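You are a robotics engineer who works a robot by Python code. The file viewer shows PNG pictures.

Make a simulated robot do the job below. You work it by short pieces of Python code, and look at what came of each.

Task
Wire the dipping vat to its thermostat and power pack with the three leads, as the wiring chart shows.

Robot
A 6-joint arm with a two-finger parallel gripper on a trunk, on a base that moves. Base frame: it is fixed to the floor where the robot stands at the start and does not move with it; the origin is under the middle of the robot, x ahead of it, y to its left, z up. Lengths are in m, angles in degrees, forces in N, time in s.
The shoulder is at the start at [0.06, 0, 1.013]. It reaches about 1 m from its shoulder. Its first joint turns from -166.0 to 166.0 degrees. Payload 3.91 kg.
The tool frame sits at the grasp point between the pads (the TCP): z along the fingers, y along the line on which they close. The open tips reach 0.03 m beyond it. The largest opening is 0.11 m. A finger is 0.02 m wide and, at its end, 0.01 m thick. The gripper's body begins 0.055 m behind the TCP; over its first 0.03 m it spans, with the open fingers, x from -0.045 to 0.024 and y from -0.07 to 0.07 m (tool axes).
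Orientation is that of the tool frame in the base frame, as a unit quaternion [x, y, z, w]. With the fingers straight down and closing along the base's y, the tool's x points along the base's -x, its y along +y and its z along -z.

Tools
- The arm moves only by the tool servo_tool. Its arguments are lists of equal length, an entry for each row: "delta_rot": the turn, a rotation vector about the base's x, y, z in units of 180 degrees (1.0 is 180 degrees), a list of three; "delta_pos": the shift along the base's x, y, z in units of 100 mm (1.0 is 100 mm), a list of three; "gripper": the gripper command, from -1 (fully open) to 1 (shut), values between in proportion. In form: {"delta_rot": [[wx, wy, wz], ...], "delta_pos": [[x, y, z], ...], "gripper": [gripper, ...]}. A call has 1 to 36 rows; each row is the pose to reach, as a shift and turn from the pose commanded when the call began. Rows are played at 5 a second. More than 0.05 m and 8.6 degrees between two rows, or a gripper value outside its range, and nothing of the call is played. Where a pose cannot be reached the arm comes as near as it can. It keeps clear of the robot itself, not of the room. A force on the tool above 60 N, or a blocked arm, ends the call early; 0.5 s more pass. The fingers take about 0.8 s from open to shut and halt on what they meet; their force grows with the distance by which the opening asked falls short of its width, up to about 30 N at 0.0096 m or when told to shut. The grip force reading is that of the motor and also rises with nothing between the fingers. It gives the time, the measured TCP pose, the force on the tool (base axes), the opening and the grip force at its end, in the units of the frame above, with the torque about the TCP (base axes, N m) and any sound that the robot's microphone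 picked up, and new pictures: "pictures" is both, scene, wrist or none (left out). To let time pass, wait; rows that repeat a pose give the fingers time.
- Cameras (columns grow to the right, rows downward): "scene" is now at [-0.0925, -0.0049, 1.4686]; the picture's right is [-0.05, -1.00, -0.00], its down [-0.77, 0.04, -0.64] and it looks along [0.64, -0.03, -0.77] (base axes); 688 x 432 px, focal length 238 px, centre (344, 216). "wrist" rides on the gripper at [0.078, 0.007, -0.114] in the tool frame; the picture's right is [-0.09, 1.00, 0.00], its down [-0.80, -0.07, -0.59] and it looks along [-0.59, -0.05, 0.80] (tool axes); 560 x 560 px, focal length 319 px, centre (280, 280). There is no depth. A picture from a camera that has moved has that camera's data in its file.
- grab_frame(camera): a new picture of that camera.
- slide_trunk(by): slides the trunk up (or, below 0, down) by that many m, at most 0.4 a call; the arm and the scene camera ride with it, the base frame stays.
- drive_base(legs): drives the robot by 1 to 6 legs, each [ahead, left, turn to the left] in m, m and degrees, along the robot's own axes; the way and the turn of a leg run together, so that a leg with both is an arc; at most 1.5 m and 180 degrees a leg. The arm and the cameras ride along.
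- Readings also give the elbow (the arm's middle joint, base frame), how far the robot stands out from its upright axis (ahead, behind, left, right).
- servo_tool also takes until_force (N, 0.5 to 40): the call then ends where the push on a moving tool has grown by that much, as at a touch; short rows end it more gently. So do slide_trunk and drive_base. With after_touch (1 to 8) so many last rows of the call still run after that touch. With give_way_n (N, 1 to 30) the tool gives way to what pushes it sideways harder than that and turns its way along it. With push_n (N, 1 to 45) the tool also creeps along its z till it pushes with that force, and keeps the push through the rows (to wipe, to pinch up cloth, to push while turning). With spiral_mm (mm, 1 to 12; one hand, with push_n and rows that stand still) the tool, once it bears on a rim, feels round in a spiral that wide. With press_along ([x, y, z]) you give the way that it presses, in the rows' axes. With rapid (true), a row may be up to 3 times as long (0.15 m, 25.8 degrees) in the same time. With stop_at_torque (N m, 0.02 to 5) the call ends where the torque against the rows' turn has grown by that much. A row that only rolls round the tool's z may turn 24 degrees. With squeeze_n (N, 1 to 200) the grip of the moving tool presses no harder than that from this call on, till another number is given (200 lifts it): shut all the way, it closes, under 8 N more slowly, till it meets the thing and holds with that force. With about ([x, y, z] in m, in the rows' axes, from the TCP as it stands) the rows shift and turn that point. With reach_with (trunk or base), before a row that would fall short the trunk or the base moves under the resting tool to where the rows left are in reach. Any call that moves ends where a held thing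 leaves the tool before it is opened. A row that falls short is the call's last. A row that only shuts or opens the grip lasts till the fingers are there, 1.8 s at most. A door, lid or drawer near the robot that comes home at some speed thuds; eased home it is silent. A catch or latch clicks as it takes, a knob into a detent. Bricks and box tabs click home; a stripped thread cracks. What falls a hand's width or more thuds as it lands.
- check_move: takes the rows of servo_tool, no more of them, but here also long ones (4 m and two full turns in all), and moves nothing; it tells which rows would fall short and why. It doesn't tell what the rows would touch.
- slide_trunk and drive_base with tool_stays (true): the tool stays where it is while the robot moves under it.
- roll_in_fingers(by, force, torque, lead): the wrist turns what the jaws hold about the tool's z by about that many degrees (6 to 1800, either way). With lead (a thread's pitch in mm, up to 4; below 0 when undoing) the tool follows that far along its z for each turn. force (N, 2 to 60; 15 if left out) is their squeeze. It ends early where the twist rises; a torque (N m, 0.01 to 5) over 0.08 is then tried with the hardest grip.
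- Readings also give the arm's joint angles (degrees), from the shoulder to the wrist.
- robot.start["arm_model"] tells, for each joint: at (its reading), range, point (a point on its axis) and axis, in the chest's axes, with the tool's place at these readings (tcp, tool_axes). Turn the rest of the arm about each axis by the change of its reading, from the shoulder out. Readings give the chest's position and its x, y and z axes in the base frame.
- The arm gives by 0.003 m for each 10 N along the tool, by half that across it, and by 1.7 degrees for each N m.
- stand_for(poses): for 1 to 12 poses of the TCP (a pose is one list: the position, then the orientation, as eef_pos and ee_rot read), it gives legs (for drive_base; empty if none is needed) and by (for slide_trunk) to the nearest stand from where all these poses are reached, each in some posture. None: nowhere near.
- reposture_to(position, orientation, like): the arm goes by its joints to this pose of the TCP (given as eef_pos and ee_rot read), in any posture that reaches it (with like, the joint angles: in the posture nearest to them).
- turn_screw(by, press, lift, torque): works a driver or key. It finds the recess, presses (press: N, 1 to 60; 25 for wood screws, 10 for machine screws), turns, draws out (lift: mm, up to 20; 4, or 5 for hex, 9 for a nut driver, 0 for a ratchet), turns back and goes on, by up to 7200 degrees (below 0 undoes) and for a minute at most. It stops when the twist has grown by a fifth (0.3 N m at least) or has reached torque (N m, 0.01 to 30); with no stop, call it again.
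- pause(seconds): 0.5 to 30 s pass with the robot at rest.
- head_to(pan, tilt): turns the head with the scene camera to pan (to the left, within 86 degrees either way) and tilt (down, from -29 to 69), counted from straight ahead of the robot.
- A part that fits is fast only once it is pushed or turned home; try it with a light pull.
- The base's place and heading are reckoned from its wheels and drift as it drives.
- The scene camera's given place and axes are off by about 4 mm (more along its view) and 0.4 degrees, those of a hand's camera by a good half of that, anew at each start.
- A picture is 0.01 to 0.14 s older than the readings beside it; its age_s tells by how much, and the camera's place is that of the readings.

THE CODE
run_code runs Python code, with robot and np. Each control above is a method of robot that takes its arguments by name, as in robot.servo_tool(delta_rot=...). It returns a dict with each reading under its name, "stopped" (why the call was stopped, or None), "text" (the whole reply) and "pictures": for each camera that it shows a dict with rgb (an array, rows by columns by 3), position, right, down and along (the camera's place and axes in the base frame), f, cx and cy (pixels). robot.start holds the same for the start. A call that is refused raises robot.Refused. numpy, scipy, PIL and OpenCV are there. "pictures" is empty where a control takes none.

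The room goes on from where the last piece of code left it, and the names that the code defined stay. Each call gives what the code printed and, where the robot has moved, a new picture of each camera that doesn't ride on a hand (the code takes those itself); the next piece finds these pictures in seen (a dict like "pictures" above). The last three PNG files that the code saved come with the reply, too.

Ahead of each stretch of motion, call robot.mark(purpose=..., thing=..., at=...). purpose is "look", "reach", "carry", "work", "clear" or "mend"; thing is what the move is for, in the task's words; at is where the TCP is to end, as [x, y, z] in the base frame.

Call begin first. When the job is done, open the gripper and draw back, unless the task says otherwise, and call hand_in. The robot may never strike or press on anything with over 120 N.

Request:
begin()

```text
The code runs in /workdir/runs/start0.
t: 0.0
eef_pos: [0.2575, -0.2632, 1.2002]
ee_rot: [0.0, 1.0, 0.0, 0.0]
force: [0.1, -0.2, -0.4]
ft_torque: [-0.03, 0.0, -0.01]
gripper_width: 0.11
grasp_force: 0.0
joint angles: [41.7, 1.4, 0.0, 86.8, 0.0, 91.8, -41.7]
elbow: [0.0267, 0.0261, 1.442]
trunk travel left (down, up): [-0.428, 0.112]
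robot x, y, heading: [0.0027, 0.0022, -0.1]
stands out: [0.347, 0.28, 0.28, 0.333]
chest position: [-0.0005, -0.0005, 1.0113]
chest axes: [[1.0, 0.0, 0.0001], [0.0, 1.0, 0.0005], [-0.0001, -0.0005, 1.0]]
head pan, tilt: [-3.1, 50.0]
at 0 s; pictures: scene
```

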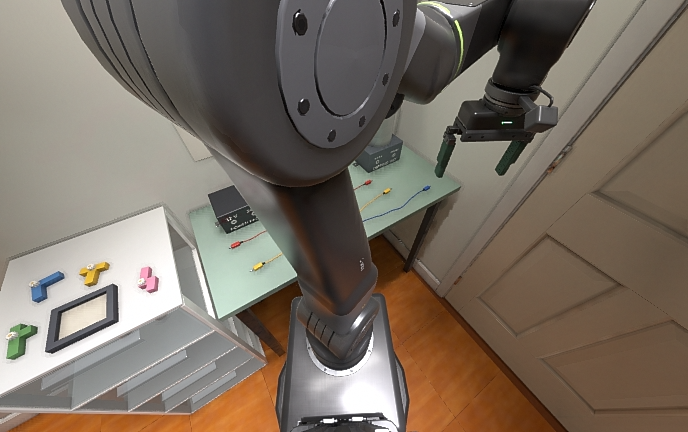

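```python
from PIL import Image
print({k:(v if k!='pictures' else None) for k,v in robot.start.items()})
r=robot.grab_frame(camera='wrist')
p=r['pictures']['wrist']
print({k:v for k,v in p.items() if k!='rgb'})
Image.fromarray(p['rgb']).resize((1120,1120),Image.LANCZOS).save('w0.png')
s=robot.start['pictures']['scene']
print({k:v for k,v in s.items() if k!='rgb'})
Image.fromarray(s['rgb']).crop((160,100,480,330)).resize((1280,920),Image.LANCZOS).save('s0.png')
```

```text
{'stopped': None, 'text': 't: 0.0\neef_pos: [0.2575, -0.2632, 1.2002]\nee_rot: [0.0, 1.0, 0.0, 0.0]\nforce: [0.1, -0.2, -0.4]\nft_torque: [-0.03, 0.0, -0.01]\ngripper_width: 0.11\ngrasp_force: 0.0\njoint angles: [41.7, 1.4, 0.0, 86.8, 0.0, 91.8, -41.7]\nelbow: [0.0267, 0.0261, 1.442]\ntrunk travel left (down, up): [-0.428, 0.112]\nrobot x, y, heading: [0.0027, 0.0022, -0.1]\nstands out: [0.347, 0.28, 0.28, 0.333]\nchest position: [-0.0005, -0.0005, 1.0113]\nchest axes: [[1.0, 0.0, 0.0001], [0.0, 1.0, 0.0005], [-0.0001, -0.0005, 1.0]]\nhead pan, tilt: [-3.1, 50.0]', 't': 0.0, 'eef_pos': [0.2575, -0.2632, 1.2002], 'ee_rot': [0.0, 1.0, 0.0, 0.0], 'force': [0.1, -0.2, -0.4], 'ft_torque': [-0.03, 0.0, -0.01], 'gripper_width': 0.11, 'grasp_force': 0.0, 'joint angles': [41.7, 1.4, 0.0, 86.8, 0.0, 91.8, -41.7], 'elbow': [0.0267, 0.0261, 1.442], 'trunk travel left (down, up)': [-0.428, 0.112], 'robot x, y, heading': [0.0027, 0.0022, -0.1], 'stands out': [0.347, 0.28, 0.28, 0.333], 'chest position': [-0.0005, -0.0005, 1.0113], 'chest axes': [[1.0, 0.0, 0.0001], [0.0, 1.0, 0.0005], [-0.0001, -0.0005, 1.0]], 'head pan, tilt': [-3.1, 50.0], 'pictures': None, 'arm_model': {'at': [41.7, 1.39, 0.0, 86.82, -0.01, 91.79, -41.71], 'range': [[-164.0, 164.0], [-84.0, 118.0], [0.0, 0.0], [2.0, 152.0], [-164.0, 164.0], [-115.0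, 115.0], [-172.0, 172.0]], 'point': [[0.0601, 0.0004, -0.1799], [0.0601, 0.0005, 0.0001], [0.0624, -0.0015, 0.1291], [0.0306, 0.027, 0.4312], [0.1177, -0.0507, 0.3848], [0.2571, -0.262, 0.3926], [0.2571, -0.2621, 0.3226]], 'axis': [[-0.0001, -0.0005, -1.0], [0.6652, 0.7466, -0.0004], [0.0, 0.0, 0.0], [0.6652, 0.7466, -0.0004], [0.7463, -0.6649, 0.0315], [0.6652, 0.7466, -0.0005], [-0.0002, -0.0006, -1.0]], 'slides': [False, False, False, False, False, False, False], 'tcp': [0.2571, -0.2621, 0.1876], 'tool_axes': [[-1.0, -0.0002, 0.0002], [-0.0002, 1.0, -0.0006], [-0.0002, -0.0006, -1.0]]}}
{'position': array([ 0.1792, -0.2568,  1.3145]), 'right': array([0.088 , 0.9961, 0.0014]), 'down': array([ 0.8011, -0.0716,  0.5943]), 'along': array([ 0.5921, -0.0512, -0.8042]), 'f': 318.9, 'cx': 280.0, 'cy': 280.0, 'age_s': 0.131}
{'position': array([-0.0925, -0.0049,  1.4686]), 'right': array([-5.420e-02, -9.985e-01, -5.000e-04]), 'down': array([-0.7651,  0.0419, -0.6425]), 'along': array([ 0.6416, -0.0345, -0.7663]), 'f': 237.7, 'cx': 344.0, 'cy': 216.0, 'age_s': 0.113}
at 0 s; pictures: w0.png, s0.png
```

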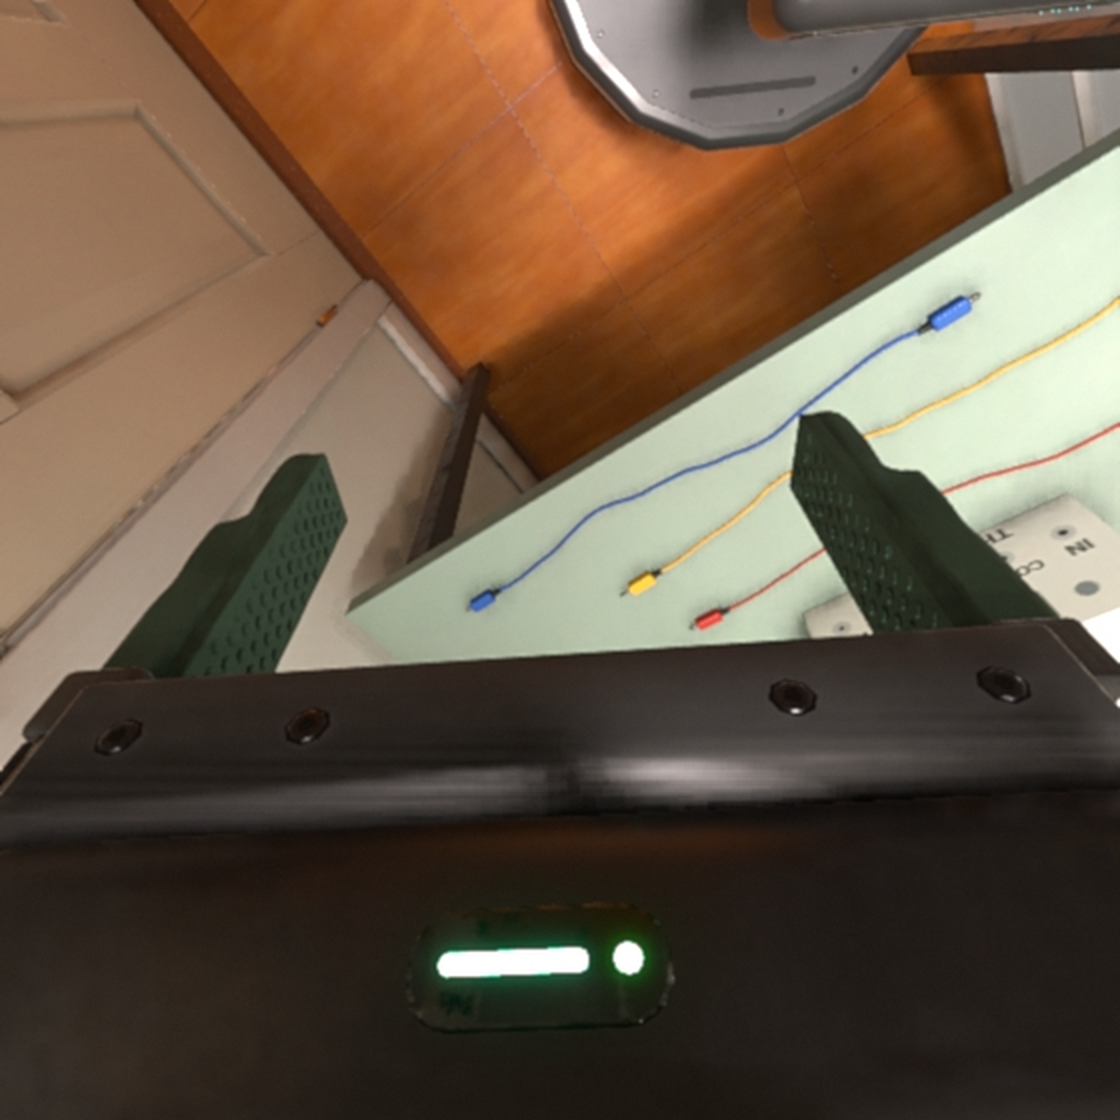

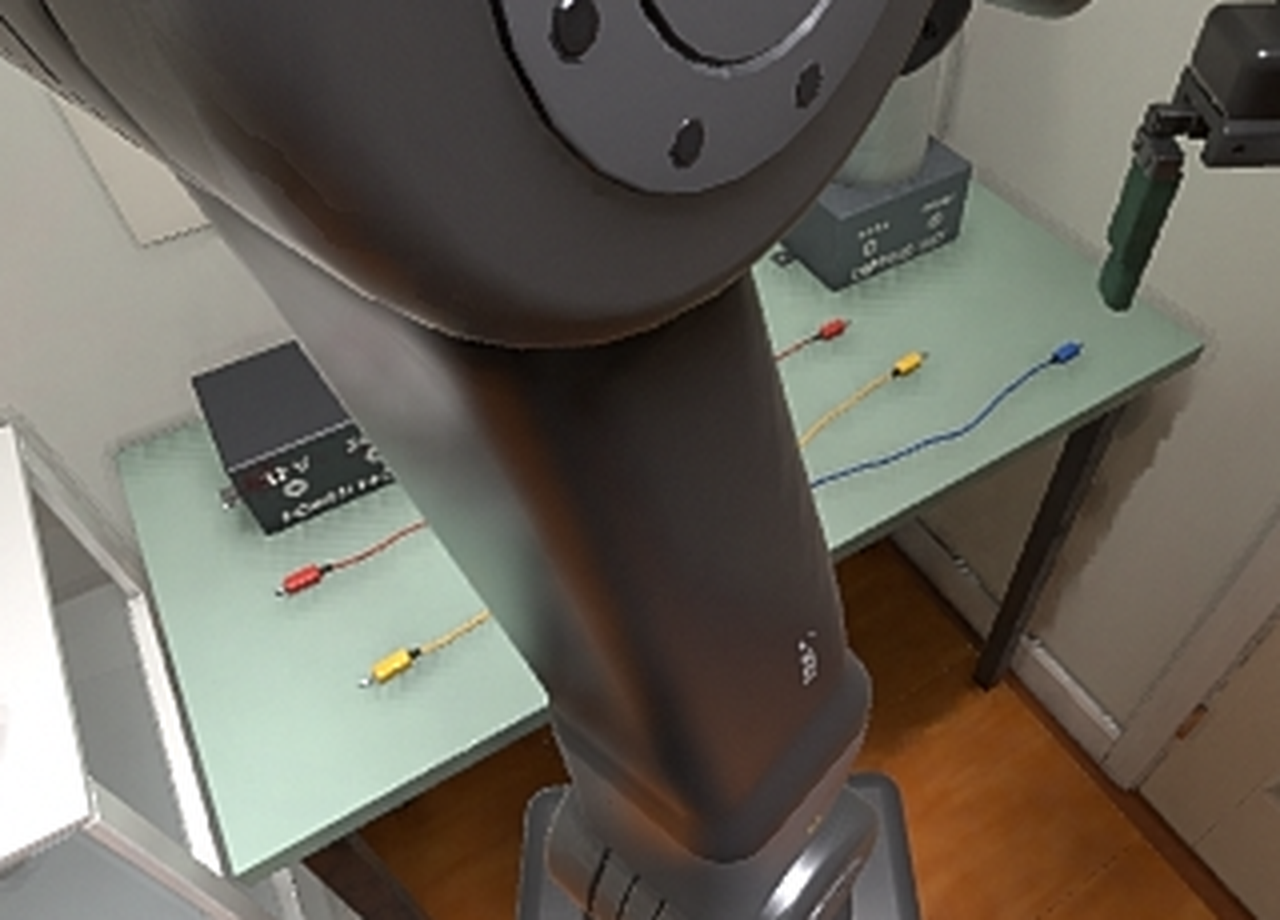

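```python
import numpy as np
from scipy.spatial.transform import Rotation as Rot
np.set_printoptions(precision=4,suppress=True)
def ray(c,u,v):
    d=np.array(c['along'])+np.array(c['right'])*(u-c['cx'])/c['f']+np.array(c['down'])*(v-c['cy'])/c['f']
    return np.array(c['position']),d/np.linalg.norm(d)
def tri(*obs):
    A=np.zeros((3,3));b=np.zeros(3)
    rs=[ray(*o) for o in obs]
    for o,d in rs:
        M=np.eye(3)-np.outer(d,d);A+=M;b+=M@o
    X=np.linalg.solve(A,b)
    return X,[float(np.linalg.norm(np.cross(X-o,d))) for o,d in rs]
def onz(c,u,v,z):
    o,d=ray(c,u,v);return o+d*(z-o[2])/d[2]
def proj(c,X):
    d=np.array(X)-np.array(c['position'])
    z=d@np.array(c['along'])
    return np.array([c['cx']+c['f']*(d@np.array(c['right']))/z,c['cy']+c['f']*(d@np.array(c['down']))/z])
S0=s;W0=p
sc=lambda x,y:(S0,160+x/4,100+y/4)
wc=lambda x,y:(W0,x/2,y/2)
for n,a,b in [('blue',(1067,352),(483,600)),('yel',(908,364),(641,584)),('red',(832,329),(709,619)),('corner',(1203,343),(348,610))]:
    print(n,tri(sc(*a),wc(*b)))
```

```text
blue (array([ 0.5918, -0.3738,  0.8093]), [0.0030818939730214894, 0.003081893973021602])
yel (array([ 0.5842, -0.2114,  0.8093]), [0.0036089574494209404, 0.0036089574494208546])
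red (array([ 0.6338, -0.1414,  0.8142]), [0.0031550390076149144, 0.003155039007615167])
corner (array([ 0.5975, -0.5173,  0.8064]), [0.0010723689864682749, 0.0010723689864686786])
at 0 s; pictures: none, as the robot has not moved
```

```python
zt=0.803
for n,a in [('FL',(232,875)),('FR',(1203,343)),('BL',(120,455)),('redL',(302,578)),('yelL',(392,664)),('pack bl',(270,533)),('vat bl',(836,289)),('vat br',(960,235))]:
    print(n,onz(*sc(*a),zt))
for n,a in [('blueL',(950,313)),('edge',(1119,147)),('FR',(348,610))]:
    print(n,onz(*wc(*a),zt))
for n,a in [('cab1',(183,303)),('cab2',(163,206))]:
    print(n,[onz(S0,*a,z) for z in (0.8,0.9,1.0)])
print('leg',onz(S0,406,271,0), 'door',onz(S0,446,296,0),onz(S0,560,410,0))
```

```text
FL [0.1241 0.3222 0.803 ]
FR [ 0.5999 -0.5203  0.803 ]
BL [0.5066 0.5312 0.803 ]
redL [0.3611 0.3316 0.803 ]
yelL [0.277  0.2429 0.803 ]
pack bl [0.4093 0.3701 0.803 ]
vat bl [ 0.7052 -0.1561  0.803 ]
vat br [ 0.7923 -0.3094  0.803 ]
blueL [0.3453 0.033  0.803 ]
edge [0.244  0.1171 0.803 ]
FR [ 0.6013 -0.5185  0.803 ]
cab1 [array([0.1735, 0.434 , 0.8   ]), array([0.1337, 0.3683, 0.9   ]), array([0.0939, 0.3027, 1.    ])]
cab2 [array([0.5545, 0.6503, 0.8   ]), array([0.4578, 0.5523, 0.9   ]), array([0.361 , 0.4543, 1.    ])]
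leg [ 0.6304 -0.4627 -0.    ] door [ 0.4467 -0.6757  0.    ] [-0.129  -1.0373  0.    ]
at 0 s; pictures: none, as the robot has not moved
```

```python
ang=np.radians(29.5)
U=np.array([np.cos(ang),np.sin(ang),0]);V=np.array([-np.sin(ang),np.cos(ang),0]);Z=np.array([0,0,1.])
B=np.array([U,V,Z]).T
T=lambda X:B.T@np.array(X)
Wd=lambda t:B@np.array(t)
def onu(c,a,b,u0):
    o,d=ray(c,a,b);return o+d*(u0-o@U)/(d@U)
for a in [(143,246),(55,100),(212,226)]:
    print([T(onu(*sc(*a),u0)) for u0 in (0.68,0.72,0.76)])
for n,a in [('pack tl',(228,470)),('12V',(295,488)),('24V',(376,455)),('vat tl',(838,226)),('vat tr',(972,166)),('s1',(869,247)),('s2',(935,218))]:
    print(n,T(onu(*sc(*a),0.538)))
print('pack back',T(onz(*sc(193,379),0.885)))
for n,a in [('th1',(1067,493)),('th2',(805,613)),('in',(1063,532)),('out',(843,627))]:
    print(n,[T(onz(*wc(*a),z)) for z in (0.803,0.85)])
for n,a in [('blueR',(1067,352)),('yelR',(908,364)),('redR',(832,329)),('redL',(302,578)),('yelL',(392,664))]:
    print(n,T(onz(*sc(*a),0.81)))
print('blueL',T(onz(*wc(950,313),0.81)))
```

```text
[array([0.68  , 0.1043, 1.0083]), array([0.72  , 0.1076, 0.9842]), array([0.76  , 0.1109, 0.9601])]
[array([0.68  , 0.1057, 1.1308]), array([0.72  , 0.1091, 1.1131]), array([0.76  , 0.1125, 1.0954])]
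[array([0.68  , 0.0526, 1.0068]), array([0.72  , 0.0532, 0.9826]), array([0.76  , 0.0538, 0.9584])]
pack tl [0.538  0.1216 0.8892]
12V [0.538  0.0855 0.8419]
24V [0.538  0.0157 0.8407]
vat tl [ 0.538  -0.4782  0.8858]
vat tr [ 0.538  -0.6556  0.8934]
s1 [ 0.538  -0.5237  0.8412]
s2 [ 0.538  -0.6146  0.8429]
pack back [0.664  0.1221 0.885 ]
th1 [array([ 0.5445, -0.0951,  0.803 ]), array([ 0.4972, -0.115 ,  0.85  ])]
th2 [array([ 0.5469, -0.3509,  0.803 ]), array([ 0.4994, -0.3473,  0.85  ])]
in [array([ 0.5898, -0.106 ,  0.803 ]), array([ 0.5383, -0.1249,  0.85  ])]
out [array([ 0.5894, -0.3246,  0.803 ]), array([ 0.538 , -0.3234,  0.85  ])]
blueR [ 0.3269 -0.6146  0.81  ]
yelR [ 0.3994 -0.4693  0.81  ]
redR [ 0.4816 -0.4364  0.81  ]
redL [0.4717 0.1101 0.81  ]
yelL [0.356  0.0747 0.81  ]
blueL [ 0.3129 -0.1436  0.81  ]
at 0 s; pictures: none, as the robot has not moved
```

```python
from scipy.spatial.transform import Slerp
import pickle
last=dict(robot.start)
def Rtool(yaw,pitch,roll=0):
    # yaw: direction (deg, from U to the left) in which the tool's -x points; pitch: fingers tipped that way
    R0=Rot.from_quat([0,1,0,0])
    return Rot.from_euler('z',29.5+yaw,degrees=True)*Rot.from_euler('x',roll,degrees=True)*Rot.from_euler('y',-pitch,degrees=True)*R0
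cmd={'p':np.array(last['eef_pos']),'R':Rot.from_quat(last['ee_rot']),'g':-1.0}
def gw(w): return float(np.clip(1-2*w/0.11,-1,1))
def plan(wps,step=0.035,astep=7.0,minrows=2,smooth=True):
    # wps: list of (pos,R,g); one flowing path from the commanded pose
    P=[cmd['p']]+[np.array(w[0],float) for w in wps];Rs=[cmd['R']]+[w[1] for w in wps];G=[cmd['g']]+[w[2] for w in wps]
    L=[max(np.linalg.norm(P[i+1]-P[i])/step,np.degrees((Rs[i+1]*Rs[i].inv()).magnitude())/astep,1e-3) for i in range(len(wps))]
    S=np.concatenate([[0],np.cumsum(L)]);tot=S[-1]
    n=max(minrows,int(np.ceil(tot+(2 if smooth else 0))))
    if smooth and n>=4:
        v=np.minimum(1,np.minimum((np.arange(n)+1)/2.5,(n-np.arange(n))/2.5))
    else: v=np.ones(n)
    ss=np.cumsum(v)/v.sum()*tot;ss[-1]=tot
    sl=Slerp(S,Rot.concatenate(Rs))
    return [(np.array([np.interp(x,S,[q[k] for q in P]) for k in range(3)]),sl(min(x,tot)),float(np.interp(x,S,G))) for x in ss]
def rows(path):
    return dict(delta_pos=[((p-cmd['p'])*10).tolist() for p,R,g in path],delta_rot=[((R*cmd['R'].inv()).as_rotvec()/np.pi).tolist() for p,R,g in path],gripper=[g for p,R,g in path])
PICS=[]
def show(r):
    R=Rot.from_quat(r['ee_rot'])
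    print('t',r['t'],'T',T(r['eef_pos']),'F(T)',T(r['force']).round(1),'w',r['gripper_width'],'gf',r['grasp_force'],'stop',r['stopped'],'J',r['joint angles'])
    ex=[l for l in r['text'].split('\n') if l.split(':')[0] not in ('t','eef_pos','ee_rot','force','ft_torque','gripper_width','grasp_force','joint angles','elbow','trunk travel left (down, up)','robot x, y, heading','stands out','chest position','chest axes','head pan, tilt')]
    if ex: print(ex)
def play(path,**kw):
    global last
    for i in range(0,len(path),36):
        part=path[i:i+36]
        r=robot.servo_tool(**rows(part),**kw)
        last=r
        if r['stopped'] or any(k in kw for k in ('push_n','give_way_n')):
            cmd.update(p=np.array(r['eef_pos']),R=Rot.from_quat(r['ee_rot']),g=part[-1][2]);break
        cmd.update(p=part[-1][0],R=part[-1][1],g=part[-1][2])
    show(r)
    return r
def go(wps,step=0.035,astep=7.0,minrows=2,smooth=True,**kw):
    return play(plan(wps,step,astep,minrows,smooth),**kw)
def check(wps):
    r=robot.check_move(**rows([(np.array(w[0]),w[1],w[2]) for w in wps]));print(r['text'])
def snap(name,cam='wrist',scale=2):
    c=dict(robot.grab_frame(camera=cam)['pictures'][cam]);c['tcp']=np.array(last['eef_pos']);c['R']=Rot.from_quat(last['ee_rot']);c['name']=name
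    PICS.append(c)
    im=Image.fromarray(c['rgb'])
    if cam=='wrist': im=im.rotate(180)
    im.resize((im.width*scale,im.height*scale),Image.LANCZOS).save(name+'.png')
    return c
pl=Wd([0.42,-0.05,1.15]);Rl=Rtool(0,60)
print(Rl.as_matrix().T@B)
check([(pl,Rl,-1)])
```

```text
[[-0.5   -0.    -0.866]
 [-0.     1.    -0.   ]
 [ 0.866  0.    -0.5  ]]
would fall short: row 1 (row 1: the arm would meet the robot's body; short by 0.341 m and 50.0 degrees; the last pose is in reach with the trunk moved by -0.05 m; with reach_with the robot looks for a place from which the rows are in reach)
at 0 s; pictures: scene
```

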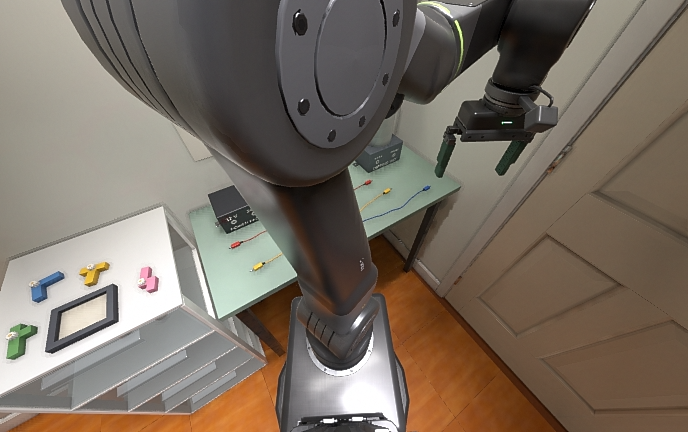

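```python
for t,pi in [([0.48,-0.07,1.13],60),([0.50,-0.07,1.12],60),([0.50,-0.07,1.10],62),([0.52,-0.07,1.12],60)]:
    path=plan([(Wd(t),Rtool(0,pi),-1)])
    print(t,pi,len(path),robot.check_move(**rows(path))['text'])
```

```text
[0.48, -0.07, 1.13] 60 16 would fall short: row 5, 6, 7, 8, 9, 10, 11, 12, 13, 14, 15, 16 (row 5: the arm would meet the robot's body; short by 0.005 m and 1.0 degrees; the last pose is in reach with the trunk moved by -0.05 m; with reach_with the robot looks for a place from which the rows are in reach)
[0.5, -0.07, 1.12] 60 17 would fall short: row 6, 7, 8, 9, 10, 11, 12, 13, 14, 15, 16, 17 (row 6: the arm would meet the robot's body; short by 0.023 m and 3.0 degrees; the last pose is in reach with the trunk moved by -0.05 m; with reach_with the robot looks for a place from which the rows are in reach)
[0.5, -0.07, 1.1] 62 17 would fall short: row 6, 7, 8, 9, 10, 11, 12, 13, 14, 15, 16, 17 (row 6: the arm would meet the robot's body; short by 0.024 m and 3.0 degrees; the last pose is in reach with the trunk moved by 0.05 m; with reach_with the robot looks for a place from which the rows are in reach)
[0.52, -0.07, 1.12] 60 17 would fall short: row 6, 7, 8, 9, 10, 11, 12, 13, 14, 15, 16, 17 (row 6: the arm would meet the robot's body; short by 0.018 m and 2.0 degrees; the last pose is in reach with the trunk moved by -0.05 m; with reach_with the robot looks for a place from which the rows are in reach)
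at 0 s; pictures: scene
```

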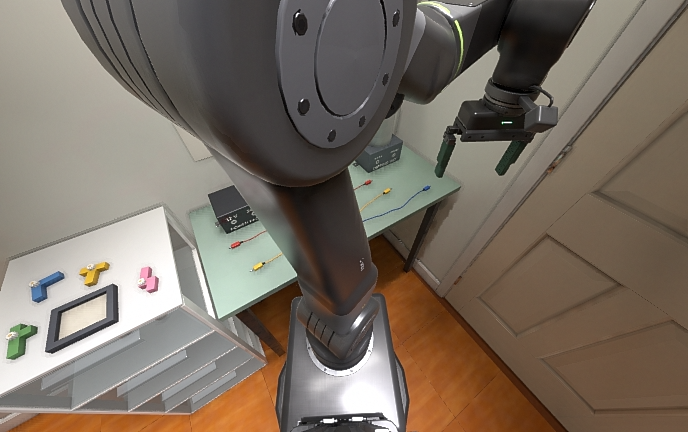

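```python
from scipy.optimize import least_squares
AM=robot.start['arm_model']
def fk(q,chest=None,full=False):
    chest=np.array(last['chest position']) if chest is None else chest
    Rm=np.eye(3);t=np.zeros(3);pts=[]
    for i in range(7):
        ax=np.array(AM['axis'][i]);p0=np.array(AM['point'][i])
        pts.append(Rm@p0+t+chest)
        if np.linalg.norm(ax)<.5: continue
        Ri=Rot.from_rotvec(ax/np.linalg.norm(ax)*np.radians(q[i]-AM['at'][i])).as_matrix()
        t=t+Rm@(p0-Ri@p0);Rm=Rm@Ri
    P=Rm@np.array(AM['tcp'])+t+chest;R=Rot.from_matrix(Rm@np.array(AM['tool_axes']).T)
    return (P,R,pts) if full else (P,R)
def ik(p,R,q0=None,chest=None):
    q0=np.array(last['joint angles'] if q0 is None else q0,float)
    idx=[0,1,3,4,5,6]
    def f(x):
        q=q0.copy();q[idx]=x;P,Rr=fk(q,chest)
        return np.concatenate([(P-p)*1000,(Rr*R.inv()).as_rotvec()*200,(x-q0[idx])*1e-3])
    s_=least_squares(f,q0[idx]);q=q0.copy();q[idx]=s_.x
    return q,np.linalg.norm(s_.fun[:6])
def jpath(path,every=2):
    q=None
    for i,(p,R,g) in enumerate(path):
        q,e=ik(p,R,q)
        if i%every==0 or i==len(path)-1: print(i+1,T(p).round(3),q.round(0),round(e,1))
path=plan([(Wd([0.50,-0.07,1.12]),Rtool(0,60),-1)]);jpath(path)
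for mid,mp,t,pi in [([0.33,-0.33,1.14],15,[0.52,-0.07,1.11],60),([0.36,-0.33,1.14],15,[0.54,-0.07,1.11],60),([0.36,-0.33,1.14],15,[0.50,-0.07,1.11],55)]:
    path=plan([(Wd(mid),Rtool(-15,mp),-1),(Wd(t),Rtool(0,pi),-1)])
    print(t,pi,len(path),robot.check_move(**rows(path))['text']);jpath(path,4)
```

```text
1 [ 0.105 -0.348  1.198] [ 40.   0.   0.  88.   1.  91. -41.] 0.0
3 [ 0.152 -0.315  1.189] [ 33.  -4.   0.  92.   7.  86. -37.] 0.0
5 [ 0.205 -0.278  1.178] [ 24.  -9.   0.  97.  11.  79. -32.] 0.0
7 [ 0.258 -0.241  1.168] [ 13. -12.   0. 102.  14.  69. -27.] 0.0
9 [ 0.31  -0.204  1.157] [  1. -13.   0. 107.  14.  57. -20.] 0.0
11 [ 0.363 -0.167  1.147] [-12. -12.   0. 111.  12.  42. -13.] 0.0
13 [ 0.416 -0.129  1.137] [-23.  -8.   0. 114.   6.  26.  -4.] 0.0
15 [ 0.468 -0.092  1.126] [-30.  -1.   0. 119. -16.   7.  18.] 0.0
17 [ 0.5  -0.07  1.12] [-32.   4.   0. 116.  -4.  -0.   5.] 8.7
[0.52, -0.07, 1.11] 60 19 would fall short: row 18, 19 (row 18: the arm can't take that pose from this posture; short by 0.014 m and 2.0 degrees; the last pose is in reach with the trunk moved by 0.05 m; with reach_with the robot looks for a place from which the rows are in reach)
1 [ 0.107 -0.354  1.197] [ 40.   1.   0.  87.   1.  91. -41.] 0.0
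5 [ 0.227 -0.341  1.166] [ 24.   3.   0.  90.   5.  80. -32.] 0.0
9 [ 0.344 -0.311  1.138] [  9.   7.   0.  92.   9.  65. -27.] 0.0
13 [ 0.42  -0.206  1.126] [ -8.   1.   0. 103.  14.  41. -21.] 0.0
17 [ 0.497 -0.101  1.114] [-29.   5.   0. 114.  -4.   7.   5.] 0.0
19 [ 0.52 -0.07  1.11] [-32.   7.   0. 112.  13.  -0. -12.] 8.1
[0.54, -0.07, 1.11] 60 19 would fall short: row 18, 19 (row 18: the arm can't take that pose from this posture; short by 0.014 m and 2.0 degrees; the last pose is in reach with the trunk moved by 0.05 m; with reach_with the robot looks for a place from which the rows are in reach)
1 [ 0.108 -0.355  1.197] [ 40.   1.   0.  87.   1.  91. -40.] 0.0
5 [ 0.233 -0.342  1.169] [ 23.   4.   0.  89.   4.  81. -31.] 0.0
9 [ 0.363 -0.326  1.14 ] [  8.  10.   0.  88.   7.  68. -25.] 0.0
13 [ 0.44  -0.215  1.127] [ -8.   4.   0. 100.  13.  43. -19.] 0.0
17 [ 0.517 -0.103  1.114] [-29.   7.   0. 111.  -2.   8.   3.] 0.0
19 [ 0.54 -0.07  1.11] [-32.  10.   0. 110.  11.  -0. -10.] 7.8
[0.5, -0.07, 1.11] 55 19 would fall short: row 19 (row 19: the arm can't take that pose from this posture; short by 0.004 m and 1.0 degrees; the last pose is in reach with the trunk moved by -0.05 m; with reach_with the robot looks for a place from which the rows are in reach)
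1 [ 0.107 -0.355  1.197] [ 40.   1.   0.  87.   1.  91. -41.] 0.0
5 [ 0.228 -0.343  1.17 ] [ 23.   4.   0.  89.   4.  81. -31.] 0.0
9 [ 0.355 -0.33   1.141] [  9.  10.   0.  87.   6.  69. -25.] 0.0
13 [ 0.42  -0.219  1.127] [ -7.   3.   0. 100.  12.  47. -19.] 0.0
17 [ 0.481 -0.104  1.114] [-28.   3.   0. 112.  -0.  15.   1.] 0.0
19 [ 0.5  -0.07  1.11] [-30.   5.   0. 120. -44.  -0.  44.] 3.2
at 0 s; pictures: scene
```

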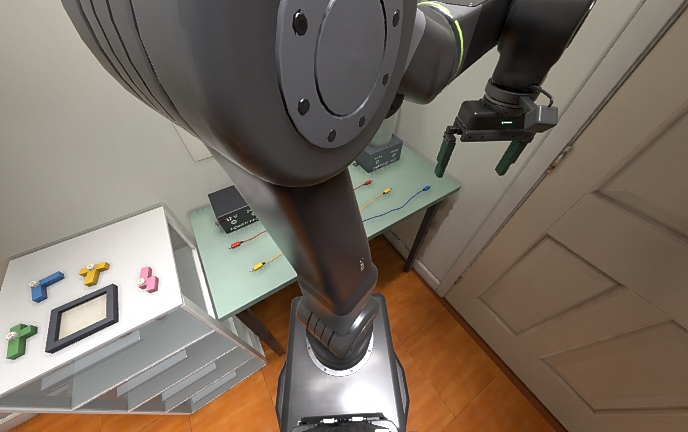

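```python
t=[0.48,-0.09,1.21]
path=plan([(Wd([0.31,-0.31,1.20]),Rtool(-15,15),-1),(Wd(t),Rtool(0,47),-1)])
c=robot.check_move(**rows(path))['text'];print(c);jpath(path,4)
if 'fall short' not in c or 'no row' in c.lower():
    robot.mark(purpose='look',thing='wiring chart',at=Wd(t).tolist())
    play(path);W1=snap('w1')
```

```text
every row is in reach
1 [ 0.107 -0.353  1.2  ] [ 40.   1.   0.  87.   1.  92. -41.] 0.0
5 [ 0.227 -0.328  1.2  ] [ 22.   0.   0.  87.   5.  85. -31.] 0.0
9 [ 0.338 -0.274  1.202] [  6.  -0.   0.  88.   9.  74. -24.] 0.0
13 [ 0.417 -0.172  1.206] [-14.  -5.   0.  95.   8.  55. -12.] 0.0
17 [ 0.48 -0.09  1.21] [-30.  -3.   0. 100.  -1.  37.   1.] 0.0
t 3.9 T [ 0.4787 -0.0905  1.21  ] F(T) [-0.  -0.1 -0.1] w 0.11 gf 0.1 stop None J [-30.2, -3.5, 0.0, 100.0, -0.7, 36.4, 0.9]
["joints allow a turn about the tool's z of: [170.0, -170.0]"]
at 4 s; pictures: scene, w1.png
```

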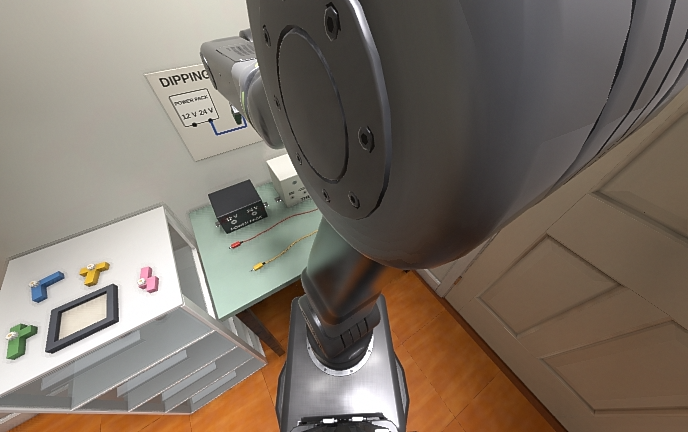

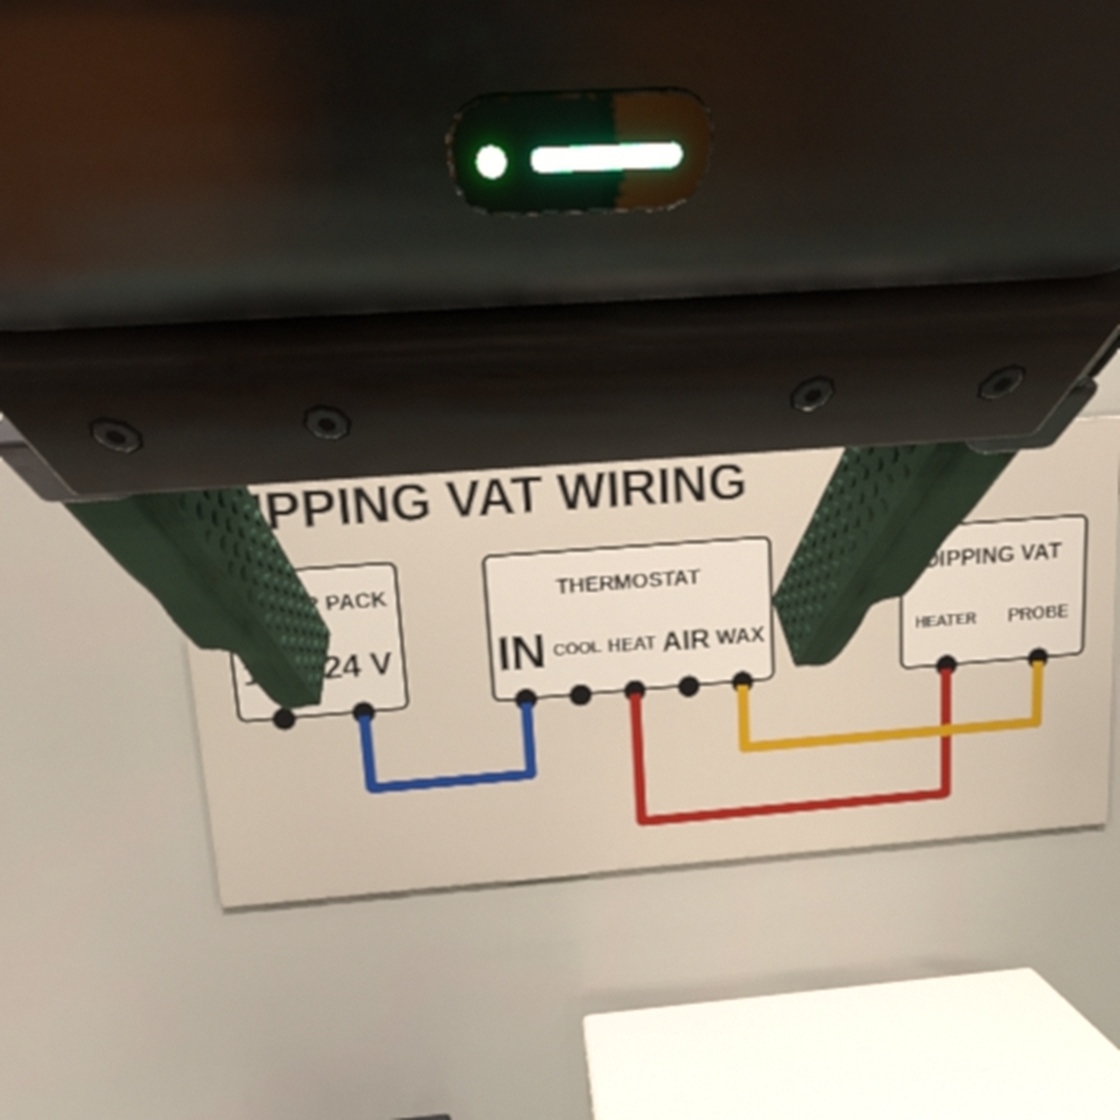

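```python
S1=seen['scene']
Image.fromarray(S1['rgb']).crop((190,140,350,300)).resize((1120,1120),Image.LANCZOS).save('s1.png')
Image.fromarray(W0['rgb']).crop((380,200,560,380)).rotate(180).resize((1080,1080),Image.LANCZOS).save('w0c.png')
print(S1['position'],S0['position'])
```

```text
[-0.0925 -0.004   1.4686] [-0.0925 -0.0049  1.4686]
at 4 s; pictures: s1.png, w0c.png
```

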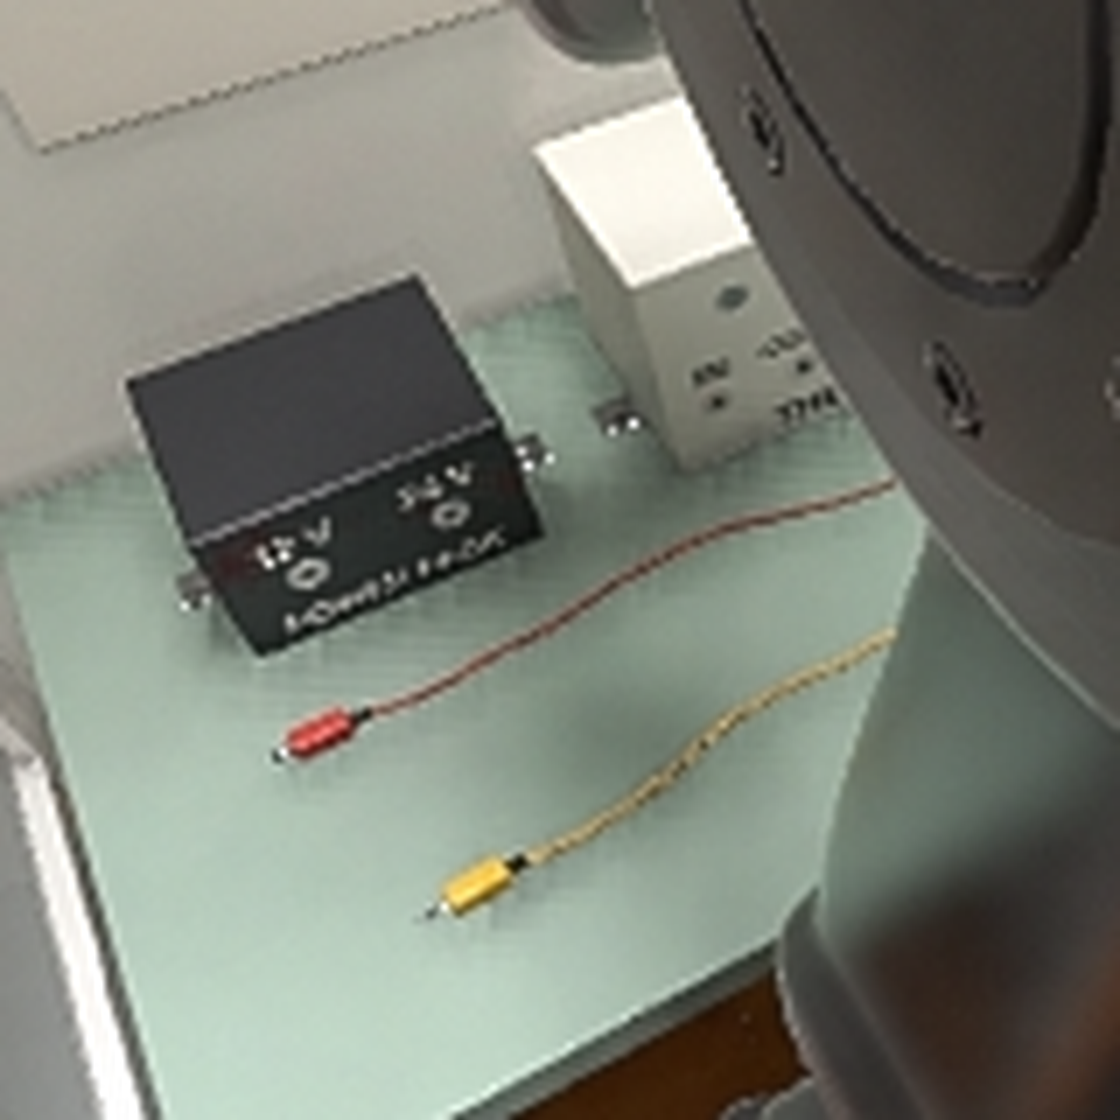

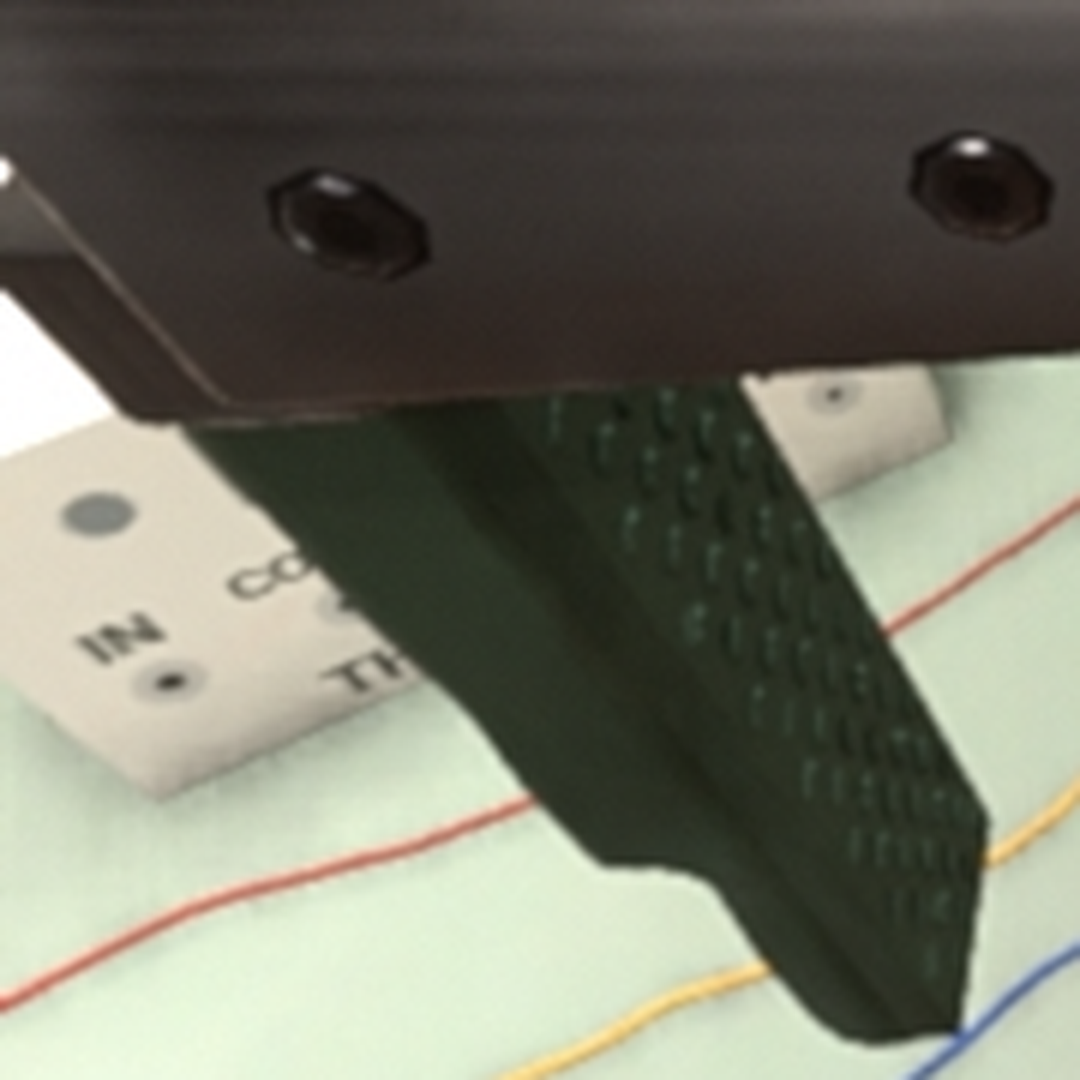

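```python
s1c=lambda x,y:(S1,190+x/7,140+y/7)
w1c=lambda x,y:(W1,560-x/2,560-y/2)
X,e=tri(s1c(533,150),w1c(585,1016));print('therm back-left top',T(X),e)
X,e=tri(s1c(40,152),w1c(222,908));print('chart corner',T(X),e)
X,e=tri(s1c(716,401),(W0,560-170/6,380-681/6));print('IN',T(X),e)
X,e=tri(s1c(688,472),(W0,560-160/6,380-800/6));print('therm fl',T(X),e)
X,e=tri(s1c(732,297),(W0,560-98/6,380-513/6));print('led',T(X),e)
print('plate',[T(onz(S0,292,298,z)) for z in (0.7,0.8)])
poses={'look':([0.425,-0.17,0.96],0),'redL':([0.472,0.095,0.835],90),'HEAT':([0.505,-0.22,0.87],0),'HEATpre':([0.44,-0.22,0.87],0),'redR':([0.48,-0.42,0.835],-90),'HEATER':([0.505,-0.52,0.87],0),'PROBE':([0.505,-0.615,0.87],0),'yelL':([0.356,0.06,0.835],95),'yelR':([0.4,-0.455,0.835],-90),'bluL':([0.313,-0.16,0.835],90),'bluR':([0.327,-0.6,0.835],-90),'24V':([0.505,0.016,0.87],0),'24Vpre':([0.44,0.016,0.87],0),'IN':([0.505,-0.125,0.87],0)}
ch=np.array(last['chest position'])
for dz in (0,-0.1,-0.18):
    print('dz',dz)
    for n,(t,y) in poses.items():
        q,e=ik(Wd(t),Rtool(y,30),[0,20,0,100,0,50,-y*0.5],ch+[0,0,dz]);print('  ',n,q.round(0),round(e,1))
```

```text
therm back-left top [ 0.6701 -0.0996  0.9331] [0.0024554300081448058, 0.0024554300081447993]
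chart corner [0.6983 0.1068 0.9993] [0.002334660397491477, 0.002334660397491446]
IN [ 0.5312 -0.1269  0.8536] [0.002999284653339116, 0.002999284653338975]
therm fl [ 0.5265 -0.1021  0.8174] [0.0026118184066767163, 0.002611818406676673]
led [ 0.53   -0.1465  0.9175] [0.0034540381814232688, 0.003454038181423369]
plate [array([0.2569, 0.0264, 0.7   ]), array([0.2127, 0.0283, 0.8   ])]
dz 0
   look [-13.  18.   0. 115.  24.  20. -37.] 0.0
   redL [ -39.   45.    0.   96.   46.   44. -116.] 0.0
   HEAT [ -8.  39.   0. 100.  40.  16. -58.] 0.0
   HEATpre [ -2.  35.   0. 108.  53.  17. -76.] 0.0
   redR [  1.  53.   0.  94. -59.  30. 111.] 0.0
   HEATER [ 20.  56.   0.  63.  32.  45. -69.] 0.0
   PROBE [ 25.  65.   0.  45.  29.  56. -68.] 0.0
   yelL [ -35.   39.    0.  113.   51.   40. -134.] 0.0
   yelR [ 11.  50.   0. 103. -74.  23. 118.] 0.0
   bluL [   3.   41.    0.  110.   33.   51. -149.] 0.0
   bluR [ 26.  55.   0.  89. -57.  19.  86.] 0.0
   24V [ -27.   37.    0.  114.  176.    0. -178.] 4.1
   24Vpre [ -27.   32.    0.  120.  152.    3. -154.] 0.1
   IN [-23.  37.   0. 108.  29.   6. -34.] 0.0
dz -0.1
   look [-14.   6.   0. 108.  13.  37. -24.] 0.0
   redL [ -40.   32.    0.   95.   38.   53. -103.] 0.0
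   HEAT [-10.  27.   0. 100.  22.  27. -37.] 0.0
   HEATpre [ -6.  21.   0. 108.  27.  26. -46.] 0.0
   redR [ -1.  43.   0.  91. -43.  40.  94.] 0.0
   HEATER [ 19.  48.   0.  61.  28.  54. -62.] 0.0
   PROBE [ 25.  58.   0.  41.  27.  65. -62.] 0.0
   yelL [ -36.   22.    0.  112.   40.   52. -115.] 0.0
   yelR [  8.  39.   0.  99. -48.  32.  91.] 0.0
   bluL [   3.   26.    0.  108.   28.   66. -138.] 0.0
   bluR [ 24.  45.   0.  84. -36.  30.  64.] 0.0
   24V [-46.  23.   0. 116. -34.  14.  47.] 0.0
   24Vpre [-47.  17.   0. 128. -52.  11.  66.] 0.0
   IN [-24.  23.   0. 108.   8.  19. -12.] 0.0
dz -0.18
   look [-14.   1.   0. 100.  10.  51. -20.] 0.0
   redL [-40.  24.   0.  92.  34.  63. -95.] 0.0
   HEAT [-10.  19.   0.  95.  16.  38. -29.] 0.0
   HEATpre [ -6.  12.   0. 103.  19.  38. -35.] 0.0
   redR [ -1.  36.   0.  85. -36.  49.  83.] 0.0
   HEATER [ 19.  43.   0.  56.  25.  62. -57.] 0.0
   PROBE [ 25.  54.   0.  36.  25.  73. -58.] 0.0
   yelL [ -37.   12.    0.  108.   34.   64. -104.] 0.0
   yelR [  7.  31.   0.  93. -36.  43.  78.] 0.0
   bluL [   3.   16.    0.  104.   26.   78. -131.] 0.0
   bluR [ 24.  39.   0.  79. -27.  40.  54.] 0.0
   24V [-47.  14.   0. 107. -17.  31.  30.] 0.0
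   24Vpre [-51.   6.   0. 117. -21.  30.  37.] 0.0
   IN [-25.  15.   0. 102.   5.  33.  -8.] 0.0
at 4 s; pictures: none, as the robot has not moved
```

```python
t=[0.425,-0.11,0.96]
robot.mark(purpose='reach',thing='red lead',at=Wd(t).tolist())
r=robot.slide_trunk(by=-0.15);last=r;show(r)
cmd.update(p=np.array(r['eef_pos']),R=Rot.from_quat(r['ee_rot']))
path=plan([(Wd(t),Rtool(0,30),-1)])
c=robot.check_move(**rows(path))['text'];print(c);jpath(path,4)
if c.startswith('every'):
    play(path);W2=snap('w2')
```

```text
t 6.3 T [ 0.4795 -0.0899  1.0615] F(T) [ 0.2 -0.1  0.2] w 0.11 gf 0.3 stop None J [-30.2, -3.5, 0.0, 100.0, -0.7, 36.4, 0.9]
every row is in reach
1 [ 0.475 -0.092  1.052] [-30.  -4.   0. 101.  -0.  37.   0.] 0.0
5 [ 0.43  -0.108  0.969] [-26.  -1.   0. 107.   2.  43.  -4.] 0.0
6 [ 0.425 -0.11   0.96 ] [-26.  -1.   0. 108.   3.  43.  -5.] 0.0
t 8.0 T [ 0.426  -0.113   0.9584] F(T) [-0.3  0.4  0.2] w 0.11 gf 0.1 stop None J [-25.6, -0.5, 0.0, 107.6, 3.0, 42.9, -5.4]
["joints allow a turn about the tool's z of: [170.0, -160.0]"]
at 8 s; pictures: scene, w2.png
```

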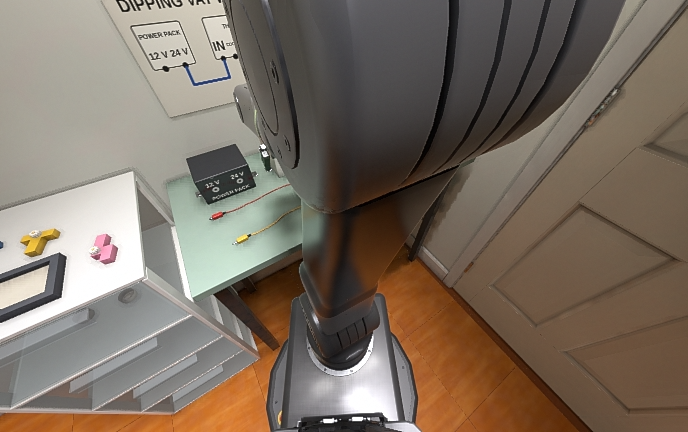

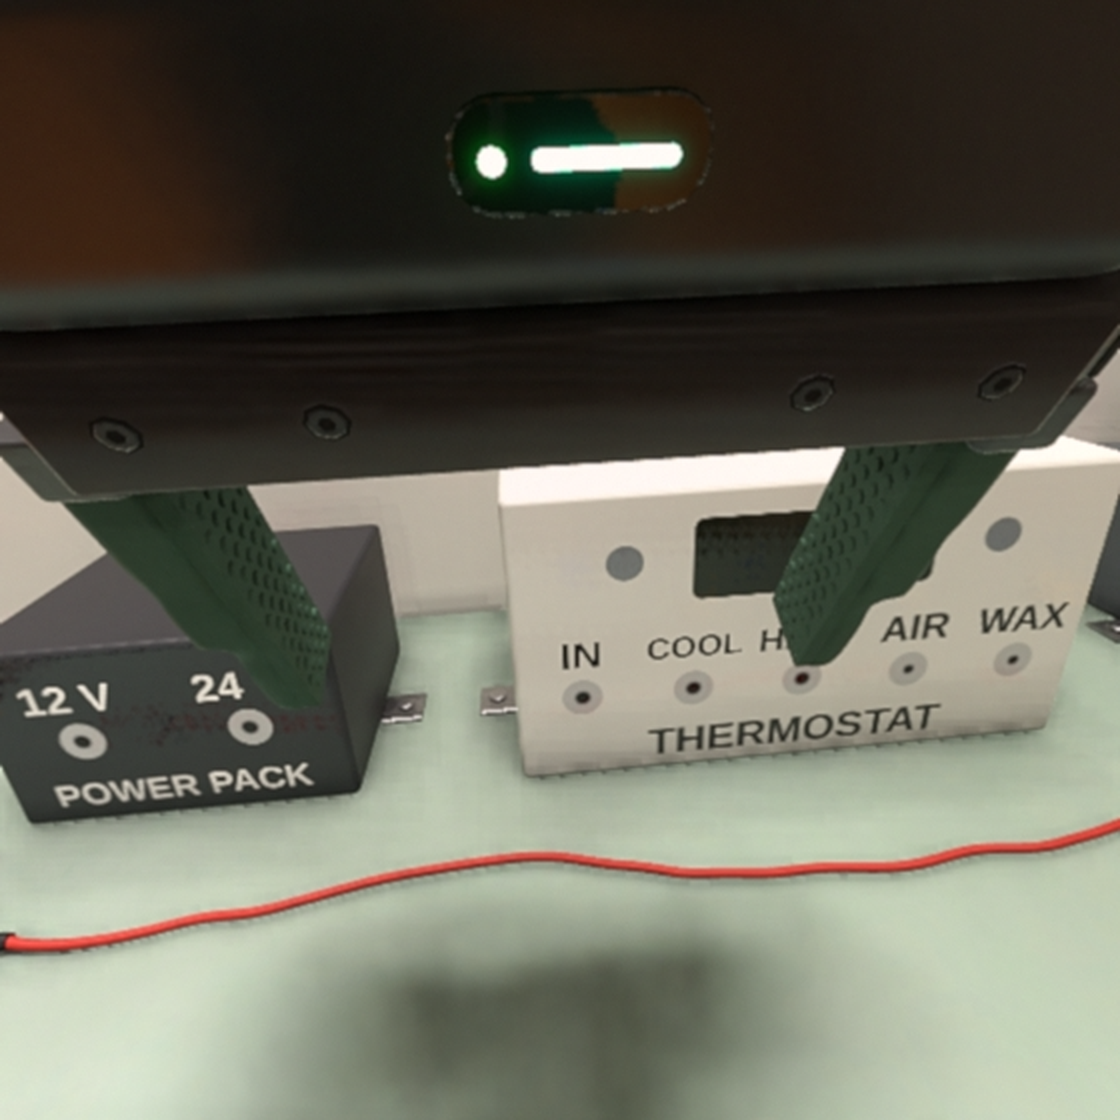

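```python
import cv2
S2=seen['scene']
def wv(c,x,y): return (c,560-x/2,560-y/2)   # from the saved (turned, doubled) picture
def dark(c,u,v,r=4):
    g=c['rgb'].astype(float).mean(2);x0,y0=int(round(u-.5)),int(round(v-.5))
    pch=g[y0-r:y0+r+1,x0-r:x0+r+1];yy,xx=np.mgrid[y0-r:y0+r+1,x0-r:x0+r+1]
    m=(xx-x0)**2+(yy-y0)**2<=r*r
    w=np.clip(np.percentile(pch[m],65)-pch,0,None)**1.5*m
    return (c,(w*xx).sum()/w.sum()+.5,(w*yy).sum()/w.sum()+.5)
def zoom(c,u,v,h,name,k=None,rot=True,marks=()):
    k=k or int(1000/(2*h));x0,y0=int(round(u-h)),int(round(v-h))
    im=Image.fromarray(c['rgb']).crop((x0,y0,x0+2*h,y0+2*h)).resize((2*h*k,2*h*k),Image.BICUBIC)
    a=np.array(im)
    for m in marks:
        cv2.drawMarker(a,(int((m[0]-x0)*k),int((m[1]-y0)*k)),(0,255,255),cv2.MARKER_CROSS,14,1)
    im=Image.fromarray(a)
    if rot: im=im.rotate(180)
    im.save(name+'.png')
    return (lambda x,y:(c,x0+2*h-x/k,y0+2*h-y/k)) if rot else (lambda x,y:(c,x0+x/k,y0+y/k))
OBS={}
for n,a in dict(V12=(84,742),V24=(251,727),IN=(583,697),COOL=(694,688),HEAT=(802,678),AIR=(908,669),WAX=(1013,660)).items():
    OBS[n]=[dark(*wv(W2,*a))]
OBS['IN'].append(dark(W0,560-170/6,380-681/6,3));OBS['WAX'].append(dark(W0,560-833/6,380-393/6,3))
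for n in ('IN','WAX'):
    X,e=tri(*OBS[n]);print(n,T(X),e,OBS[n][0][1:])
for n,a,b in [('fl',(525,775),(160,800)),('fr',(1043,728),(953,438)),('led',(624,563),(98,513))]:
    X,e=tri(wv(W2,*a),(W0,560-b[0]/6,380-b[1]/6));print(n,T(X),e)
for n in OBS: print(n,T(onu(*OBS[n][0],0.535)))
for n,a in [('pfl',(33,822)),('pfr',(358,790)),('tfl',(525,775)),('tfr',(1043,728)),('red strain',(8,942))]: print(n,T(onz(*wv(W2,*a),0.81)))
zs2=zoom(S2,230,210,50,'s2',rot=False)
```

```text
IN [ 0.5406 -0.1247  0.8471] [0.001218630032534452, 0.001218630032534375] (np.float64(268.4523887415764), np.float64(211.05163946250826))
WAX [ 0.5384 -0.3253  0.8491] [0.001120217064169915, 0.0011202170641700113] (np.float64(53.49425506946214), np.float64(230.0346283609241))
fl [ 0.544  -0.0956  0.8025] [0.0009067405272878888, 0.0009067405272878626]
fr [ 0.5413 -0.3535  0.8057] [0.0018565460310845396, 0.0018565460310845726]
led [ 0.5425 -0.144   0.911 ] [0.0009529616171148386, 0.0009529616171147151]
V12 [0.535  0.0893 0.8492]
V24 [0.535  0.0196 0.8494]
IN [ 0.535  -0.1246  0.8497]
COOL [ 0.535  -0.1742  0.8499]
HEAT [ 0.535  -0.2238  0.85  ]
AIR [ 0.535  -0.2734  0.8501]
WAX [ 0.535  -0.323   0.8502]
pfl [0.5332 0.1227 0.81  ]
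pfr [ 0.5345 -0.0196  0.81  ]
tfl [ 0.5342 -0.0961  0.81  ]
tfr [ 0.5337 -0.3471  0.81  ]
red strain [0.4733 0.0923 0.81  ]
at 8 s; pictures: s2.png
```

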